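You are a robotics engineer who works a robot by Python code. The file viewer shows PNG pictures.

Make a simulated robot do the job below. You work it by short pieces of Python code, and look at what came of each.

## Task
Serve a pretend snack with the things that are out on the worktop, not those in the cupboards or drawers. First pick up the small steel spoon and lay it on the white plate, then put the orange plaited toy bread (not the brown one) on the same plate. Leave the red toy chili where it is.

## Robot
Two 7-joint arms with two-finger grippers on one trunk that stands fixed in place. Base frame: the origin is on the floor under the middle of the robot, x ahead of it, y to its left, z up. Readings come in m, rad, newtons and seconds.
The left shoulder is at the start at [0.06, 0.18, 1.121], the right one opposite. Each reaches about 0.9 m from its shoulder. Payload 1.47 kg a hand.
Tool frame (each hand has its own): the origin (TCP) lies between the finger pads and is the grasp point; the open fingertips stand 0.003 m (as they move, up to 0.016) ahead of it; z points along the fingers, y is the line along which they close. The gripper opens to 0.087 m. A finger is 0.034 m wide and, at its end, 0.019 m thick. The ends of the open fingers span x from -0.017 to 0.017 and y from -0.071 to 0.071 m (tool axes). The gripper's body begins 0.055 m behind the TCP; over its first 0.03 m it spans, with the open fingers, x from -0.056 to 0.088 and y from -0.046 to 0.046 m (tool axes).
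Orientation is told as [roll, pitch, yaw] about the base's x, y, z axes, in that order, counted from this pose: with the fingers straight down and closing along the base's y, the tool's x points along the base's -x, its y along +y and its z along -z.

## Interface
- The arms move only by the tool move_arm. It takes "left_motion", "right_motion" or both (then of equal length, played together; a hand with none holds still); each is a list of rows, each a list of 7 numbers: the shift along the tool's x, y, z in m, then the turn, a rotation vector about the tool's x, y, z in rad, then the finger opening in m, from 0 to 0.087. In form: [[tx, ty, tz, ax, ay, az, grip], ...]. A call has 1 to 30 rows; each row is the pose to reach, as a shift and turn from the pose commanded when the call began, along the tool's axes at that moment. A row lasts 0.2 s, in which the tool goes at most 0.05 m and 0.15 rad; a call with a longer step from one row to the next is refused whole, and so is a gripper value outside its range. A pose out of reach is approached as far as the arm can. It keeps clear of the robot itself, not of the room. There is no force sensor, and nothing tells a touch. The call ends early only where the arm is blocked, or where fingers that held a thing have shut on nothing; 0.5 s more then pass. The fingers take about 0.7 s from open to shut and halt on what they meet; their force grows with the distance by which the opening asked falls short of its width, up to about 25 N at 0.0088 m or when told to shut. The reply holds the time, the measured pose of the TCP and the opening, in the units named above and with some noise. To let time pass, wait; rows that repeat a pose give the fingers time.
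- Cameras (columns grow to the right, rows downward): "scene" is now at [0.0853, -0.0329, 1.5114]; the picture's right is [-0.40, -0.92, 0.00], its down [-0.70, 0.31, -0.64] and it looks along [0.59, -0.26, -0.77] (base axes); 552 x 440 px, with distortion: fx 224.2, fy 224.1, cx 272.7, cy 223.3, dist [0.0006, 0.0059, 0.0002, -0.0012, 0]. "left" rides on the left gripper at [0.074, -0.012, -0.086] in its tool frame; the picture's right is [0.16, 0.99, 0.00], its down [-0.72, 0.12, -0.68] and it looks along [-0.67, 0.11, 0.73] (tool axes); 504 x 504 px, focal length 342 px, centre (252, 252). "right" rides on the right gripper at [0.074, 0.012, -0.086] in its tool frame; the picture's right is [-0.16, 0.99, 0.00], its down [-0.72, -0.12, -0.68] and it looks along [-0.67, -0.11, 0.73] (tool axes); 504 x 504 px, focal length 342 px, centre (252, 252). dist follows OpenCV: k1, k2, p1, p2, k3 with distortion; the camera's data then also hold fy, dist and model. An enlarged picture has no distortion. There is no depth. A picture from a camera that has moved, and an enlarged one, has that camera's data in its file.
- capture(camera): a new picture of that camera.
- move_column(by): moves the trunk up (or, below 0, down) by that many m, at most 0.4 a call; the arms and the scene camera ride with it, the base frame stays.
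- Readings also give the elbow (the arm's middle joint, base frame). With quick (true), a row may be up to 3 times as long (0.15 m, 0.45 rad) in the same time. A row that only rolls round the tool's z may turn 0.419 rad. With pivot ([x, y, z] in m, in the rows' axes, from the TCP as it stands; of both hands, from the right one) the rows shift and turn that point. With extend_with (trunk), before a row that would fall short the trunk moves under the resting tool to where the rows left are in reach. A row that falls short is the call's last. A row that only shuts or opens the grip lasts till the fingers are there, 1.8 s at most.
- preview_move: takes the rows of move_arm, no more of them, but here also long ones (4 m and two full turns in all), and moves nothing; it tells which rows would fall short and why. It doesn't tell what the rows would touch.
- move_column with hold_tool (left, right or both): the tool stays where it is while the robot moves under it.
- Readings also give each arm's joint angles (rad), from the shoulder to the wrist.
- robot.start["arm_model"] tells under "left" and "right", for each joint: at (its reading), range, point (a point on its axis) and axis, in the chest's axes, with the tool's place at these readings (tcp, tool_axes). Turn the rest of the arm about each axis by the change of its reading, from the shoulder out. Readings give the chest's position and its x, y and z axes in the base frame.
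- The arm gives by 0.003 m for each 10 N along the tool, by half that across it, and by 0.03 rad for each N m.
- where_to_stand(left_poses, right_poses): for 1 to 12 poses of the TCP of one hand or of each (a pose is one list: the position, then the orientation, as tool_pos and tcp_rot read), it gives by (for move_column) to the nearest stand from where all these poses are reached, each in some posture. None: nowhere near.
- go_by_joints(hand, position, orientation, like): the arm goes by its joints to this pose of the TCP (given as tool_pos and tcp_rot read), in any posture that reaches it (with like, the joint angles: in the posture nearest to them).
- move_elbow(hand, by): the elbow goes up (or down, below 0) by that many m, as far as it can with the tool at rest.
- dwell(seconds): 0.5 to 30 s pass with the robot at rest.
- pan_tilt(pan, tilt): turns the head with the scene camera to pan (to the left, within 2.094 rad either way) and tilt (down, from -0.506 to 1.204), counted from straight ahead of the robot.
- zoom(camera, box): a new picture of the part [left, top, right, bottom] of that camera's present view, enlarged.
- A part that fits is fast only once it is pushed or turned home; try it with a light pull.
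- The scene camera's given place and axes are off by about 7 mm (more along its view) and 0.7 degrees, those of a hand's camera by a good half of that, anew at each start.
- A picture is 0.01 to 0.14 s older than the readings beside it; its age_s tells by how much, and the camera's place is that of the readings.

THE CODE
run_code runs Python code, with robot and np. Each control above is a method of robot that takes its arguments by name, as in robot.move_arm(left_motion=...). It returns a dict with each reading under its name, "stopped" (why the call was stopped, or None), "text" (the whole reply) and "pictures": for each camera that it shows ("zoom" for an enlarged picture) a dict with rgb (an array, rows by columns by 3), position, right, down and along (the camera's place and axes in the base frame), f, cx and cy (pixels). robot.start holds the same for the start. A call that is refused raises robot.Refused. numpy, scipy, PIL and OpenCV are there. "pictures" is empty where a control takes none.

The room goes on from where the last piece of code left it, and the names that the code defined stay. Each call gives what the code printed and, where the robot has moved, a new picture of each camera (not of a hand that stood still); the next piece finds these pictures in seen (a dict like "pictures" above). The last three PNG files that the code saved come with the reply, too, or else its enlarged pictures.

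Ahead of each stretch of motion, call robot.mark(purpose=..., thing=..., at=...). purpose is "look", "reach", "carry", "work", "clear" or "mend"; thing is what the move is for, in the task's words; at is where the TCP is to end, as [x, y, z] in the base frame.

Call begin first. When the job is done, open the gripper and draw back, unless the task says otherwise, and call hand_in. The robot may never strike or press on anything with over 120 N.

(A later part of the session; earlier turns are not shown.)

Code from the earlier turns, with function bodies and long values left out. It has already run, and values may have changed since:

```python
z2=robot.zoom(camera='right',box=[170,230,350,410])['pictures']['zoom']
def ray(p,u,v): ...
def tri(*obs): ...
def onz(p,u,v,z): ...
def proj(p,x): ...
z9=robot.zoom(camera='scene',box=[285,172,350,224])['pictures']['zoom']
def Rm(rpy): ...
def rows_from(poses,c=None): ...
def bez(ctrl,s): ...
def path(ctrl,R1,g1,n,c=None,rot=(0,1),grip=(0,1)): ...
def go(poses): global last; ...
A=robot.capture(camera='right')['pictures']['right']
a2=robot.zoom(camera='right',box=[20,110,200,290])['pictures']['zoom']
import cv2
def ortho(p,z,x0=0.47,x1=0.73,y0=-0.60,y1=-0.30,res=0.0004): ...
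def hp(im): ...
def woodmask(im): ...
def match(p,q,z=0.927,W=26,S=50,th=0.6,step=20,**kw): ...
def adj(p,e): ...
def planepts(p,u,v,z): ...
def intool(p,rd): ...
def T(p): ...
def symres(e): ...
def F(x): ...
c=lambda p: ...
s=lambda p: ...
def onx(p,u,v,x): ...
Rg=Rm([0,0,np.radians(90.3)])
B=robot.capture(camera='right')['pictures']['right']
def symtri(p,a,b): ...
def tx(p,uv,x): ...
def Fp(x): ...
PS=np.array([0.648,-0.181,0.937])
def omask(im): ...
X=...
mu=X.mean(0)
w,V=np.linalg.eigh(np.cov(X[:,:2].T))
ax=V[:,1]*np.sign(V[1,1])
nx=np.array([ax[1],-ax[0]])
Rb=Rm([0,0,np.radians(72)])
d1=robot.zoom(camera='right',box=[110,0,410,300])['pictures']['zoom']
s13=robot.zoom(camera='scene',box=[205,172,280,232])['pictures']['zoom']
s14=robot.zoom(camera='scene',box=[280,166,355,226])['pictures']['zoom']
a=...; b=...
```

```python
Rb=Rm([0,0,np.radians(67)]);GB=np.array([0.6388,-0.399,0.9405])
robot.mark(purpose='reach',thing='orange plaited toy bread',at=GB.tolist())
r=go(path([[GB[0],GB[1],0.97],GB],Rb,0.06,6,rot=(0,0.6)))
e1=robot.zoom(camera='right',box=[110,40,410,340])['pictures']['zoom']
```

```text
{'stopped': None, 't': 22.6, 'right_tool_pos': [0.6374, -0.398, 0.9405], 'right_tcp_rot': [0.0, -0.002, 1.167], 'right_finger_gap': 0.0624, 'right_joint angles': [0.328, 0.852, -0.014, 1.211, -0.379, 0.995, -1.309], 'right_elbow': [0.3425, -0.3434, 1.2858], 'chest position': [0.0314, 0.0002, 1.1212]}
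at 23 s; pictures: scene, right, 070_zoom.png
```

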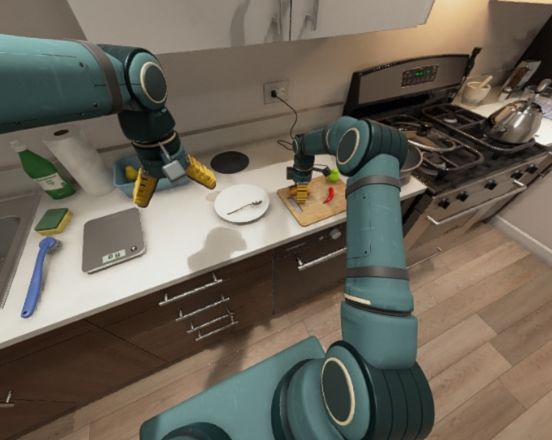

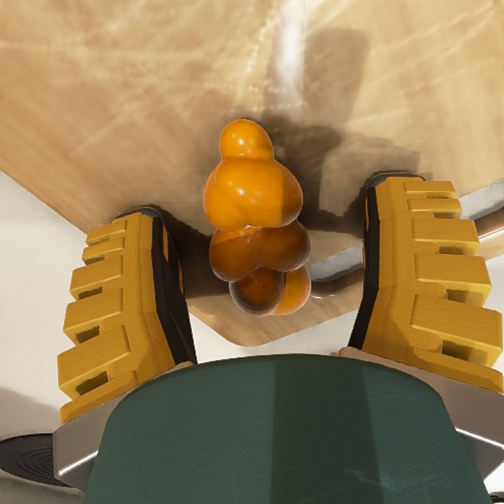

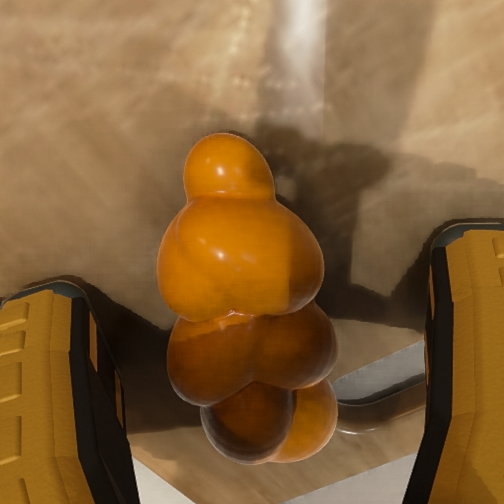

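```python
r=go([(GB,Rb,0.025)])
if 0.028<r['right_finger_gap']<0.042:
    PB=np.array([0.713,-0.171,0.9365]);Rp=Rm([0,0,np.radians(92)])
    robot.mark(purpose='carry',thing='orange plaited toy bread',at=PB.tolist())
    pp=path([[GB[0],GB[1],1.02],[0.65,-0.37,1.02],[0.70,-0.20,1.01],[PB[0],PB[1],1.01],[PB[0],PB[1],0.962]],Rp,0.025,14)
    t=robot.preview_move(right_motion=rows_from(pp+[(PB,Rp,0.025)]))['text'];print(t)
    if 'every row' in t:
        r=go(pp)
        E=robot.capture(camera='right')['pictures']['right']
        s15=robot.zoom(camera='scene',box=[205,172,280,232])['pictures']['zoom']
```

```text
{'stopped': None, 't': 24.1, 'right_tool_pos': [0.6378, -0.398, 0.9407], 'right_tcp_rot': [0.001, -0.001, 1.167], 'right_finger_gap': 0.0322, 'right_joint angles': [0.328, 0.852, -0.014, 1.208, -0.379, 0.998, -1.311], 'right_elbow': [0.3448, -0.3441, 1.2835], 'chest position': [0.0311, 0.0003, 1.1212]}
every row is in reach
{'stopped': None, 't': 27.3, 'right_tool_pos': [0.7134, -0.1702, 0.9613], 'right_tcp_rot': [-0.002, -0.001, 1.601], 'right_finger_gap': 0.0314, 'right_joint angles': [0.007, 1.063, 0.082, 0.972, -0.463, 1.161, -1.368], 'right_elbow': [0.395, -0.2275, 1.2588], 'chest position': [0.0315, 0.0002, 1.1212]}
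at 27 s; pictures: scene, right, 076_zoom.png
```

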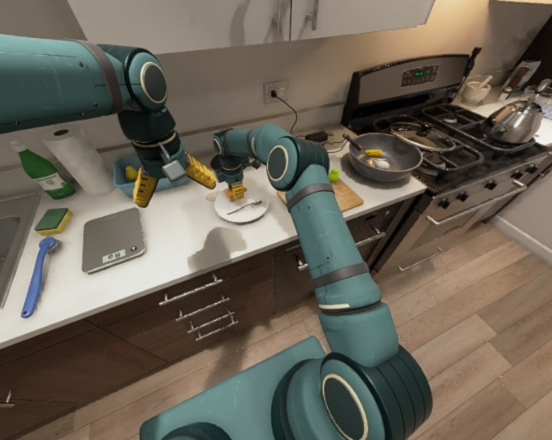

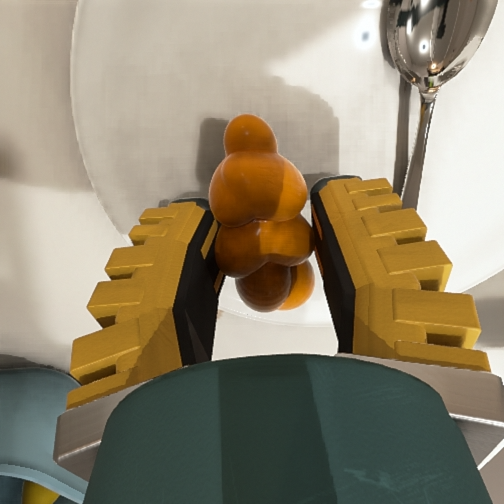

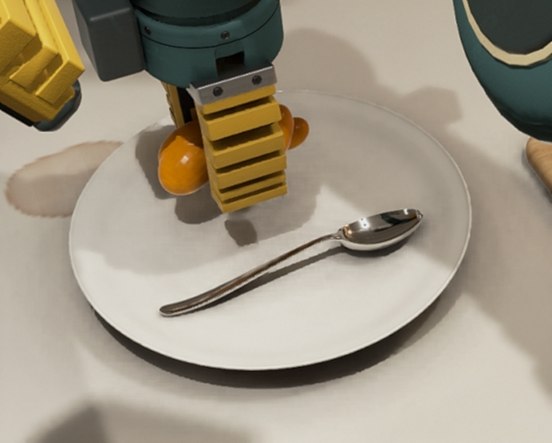

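```python
print('spoon neck',tri((c(E),428,95),(s(s15),337,236)))
PB=np.array([0.713,-0.171,0.9355])
robot.mark(purpose='carry',thing='orange plaited toy bread',at=PB.tolist())
r=go(path([PB],Rp,0.025,4))
robot.mark(purpose='clear',thing='orange plaited toy bread',at=PB.tolist())
r=go([(PB,Rp,0.046)])
s16=robot.zoom(camera='scene',box=[205,172,280,232])['pictures']['zoom']
```

```text
spoon neck (array([ 0.6543, -0.2024,  0.9328]), [0.0008, 0.0008])
{'stopped': None, 't': 28.5, 'right_tool_pos': [0.7136, -0.1695, 0.9365], 'right_tcp_rot': [-0.004, -0.001, 1.601], 'right_finger_gap': 0.0321, 'right_joint angles': [0.016, 1.094, 0.077, 0.983, -0.469, 1.115, -1.363], 'right_elbow': [0.4007, -0.2286, 1.2433], 'chest position': [0.0295, -0.0018, 1.1213]}
{'stopped': None, 't': 29.0, 'right_tool_pos': [0.7115, -0.1702, 0.9354], 'right_tcp_rot': [-0.004, -0.001, 1.601], 'right_finger_gap': 0.0472, 'right_joint angles': [0.017, 1.093, 0.077, 0.988, -0.469, 1.112, -1.363], 'right_elbow': [0.3985, -0.2273, 1.2467], 'chest position': [0.0299, -0.0018, 1.1212]}
at 29 s; pictures: scene, right, 080_zoom.png
```

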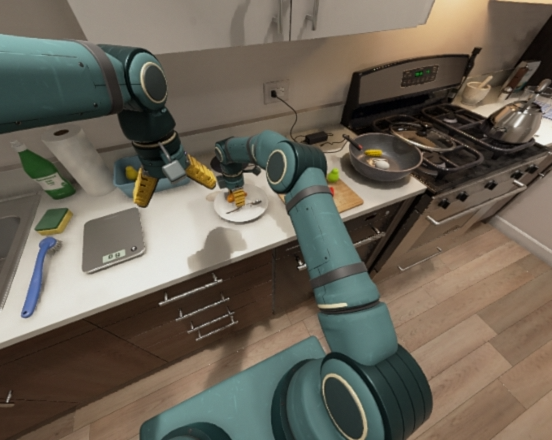

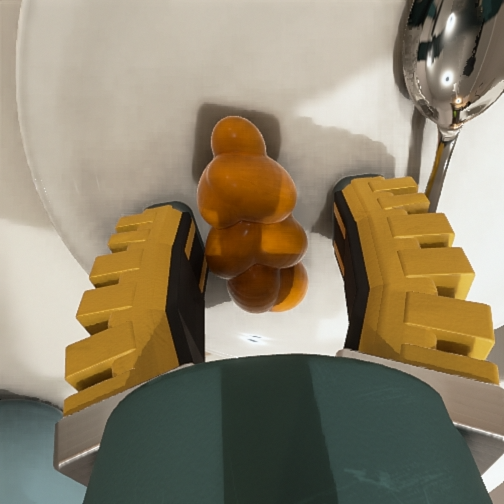

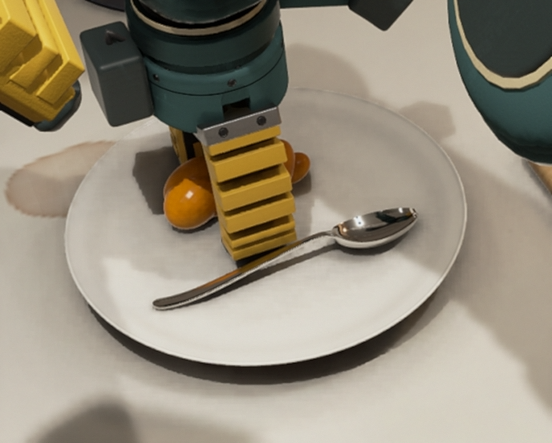

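```python
END=np.array([0.53,-0.31,1.10])
robot.mark(purpose='clear',thing='orange plaited toy bread',at=END.tolist())
first=[([0.716,-0.171,0.940],Rp,0.046),([0.7165,-0.171,0.952],Rp,0.052),([0.7165,-0.171,0.97],Rp,0.058)]
cc=dict(p=np.array(first[-1][0]),R=Rp,g=0.058)
rest=[(bez([cc['p'],[0.7165,-0.171,1.05],[0.66,-0.215,1.09],END],u),Rp,min(0.087,0.058+0.06*u)) for u in (0.1,0.22,0.35,0.48,0.6,0.72,0.83,0.92,0.975,1)]
r=go(first+rest)
s17=robot.zoom(camera='scene',box=[205,172,280,232])['pictures']['zoom']
f2=robot.zoom(camera='right',box=[0,90,280,370])['pictures']['zoom']
s18=robot.zoom(camera='scene',box=[265,150,375,238])['pictures']['zoom']
```

```text
{'stopped': None, 't': 32.1, 'right_tool_pos': [0.5307, -0.311, 1.0998], 'right_tcp_rot': [-0.001, -0.005, 1.609], 'right_finger_gap': 0.0865, 'right_joint angles': [0.202, 0.349, 0.079, 1.705, -0.421, 1.082, -1.538], 'right_elbow': [0.2168, -0.3208, 1.4195], 'chest position': [0.0289, -0.0006, 1.12]}
at 32 s; pictures: scene, right, 083_zoom.png, 084_zoom.png, 085_zoom.png
```

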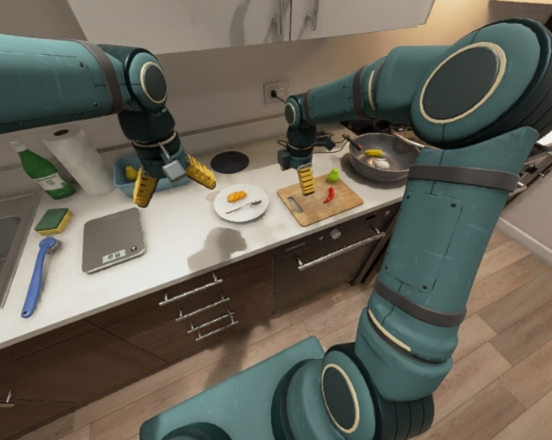

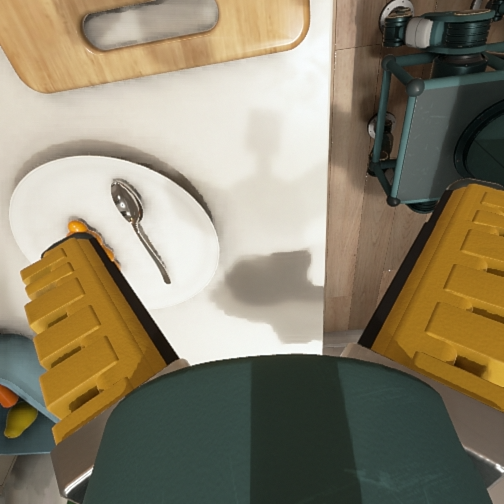

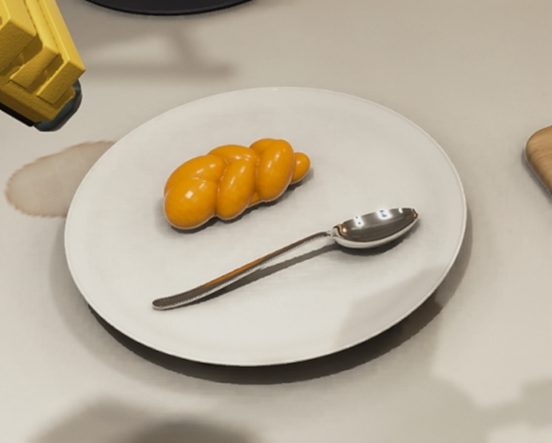

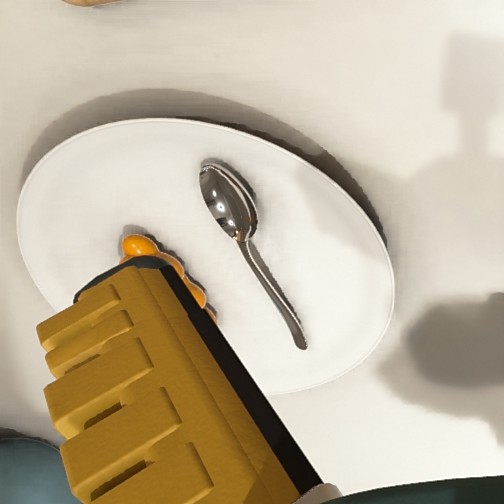

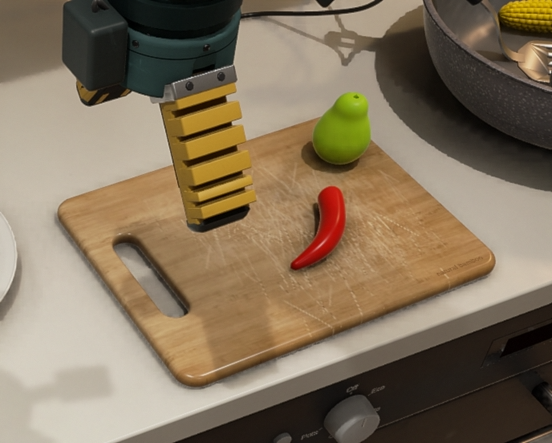

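Request:
hand_in()

```text
Handed in.
```

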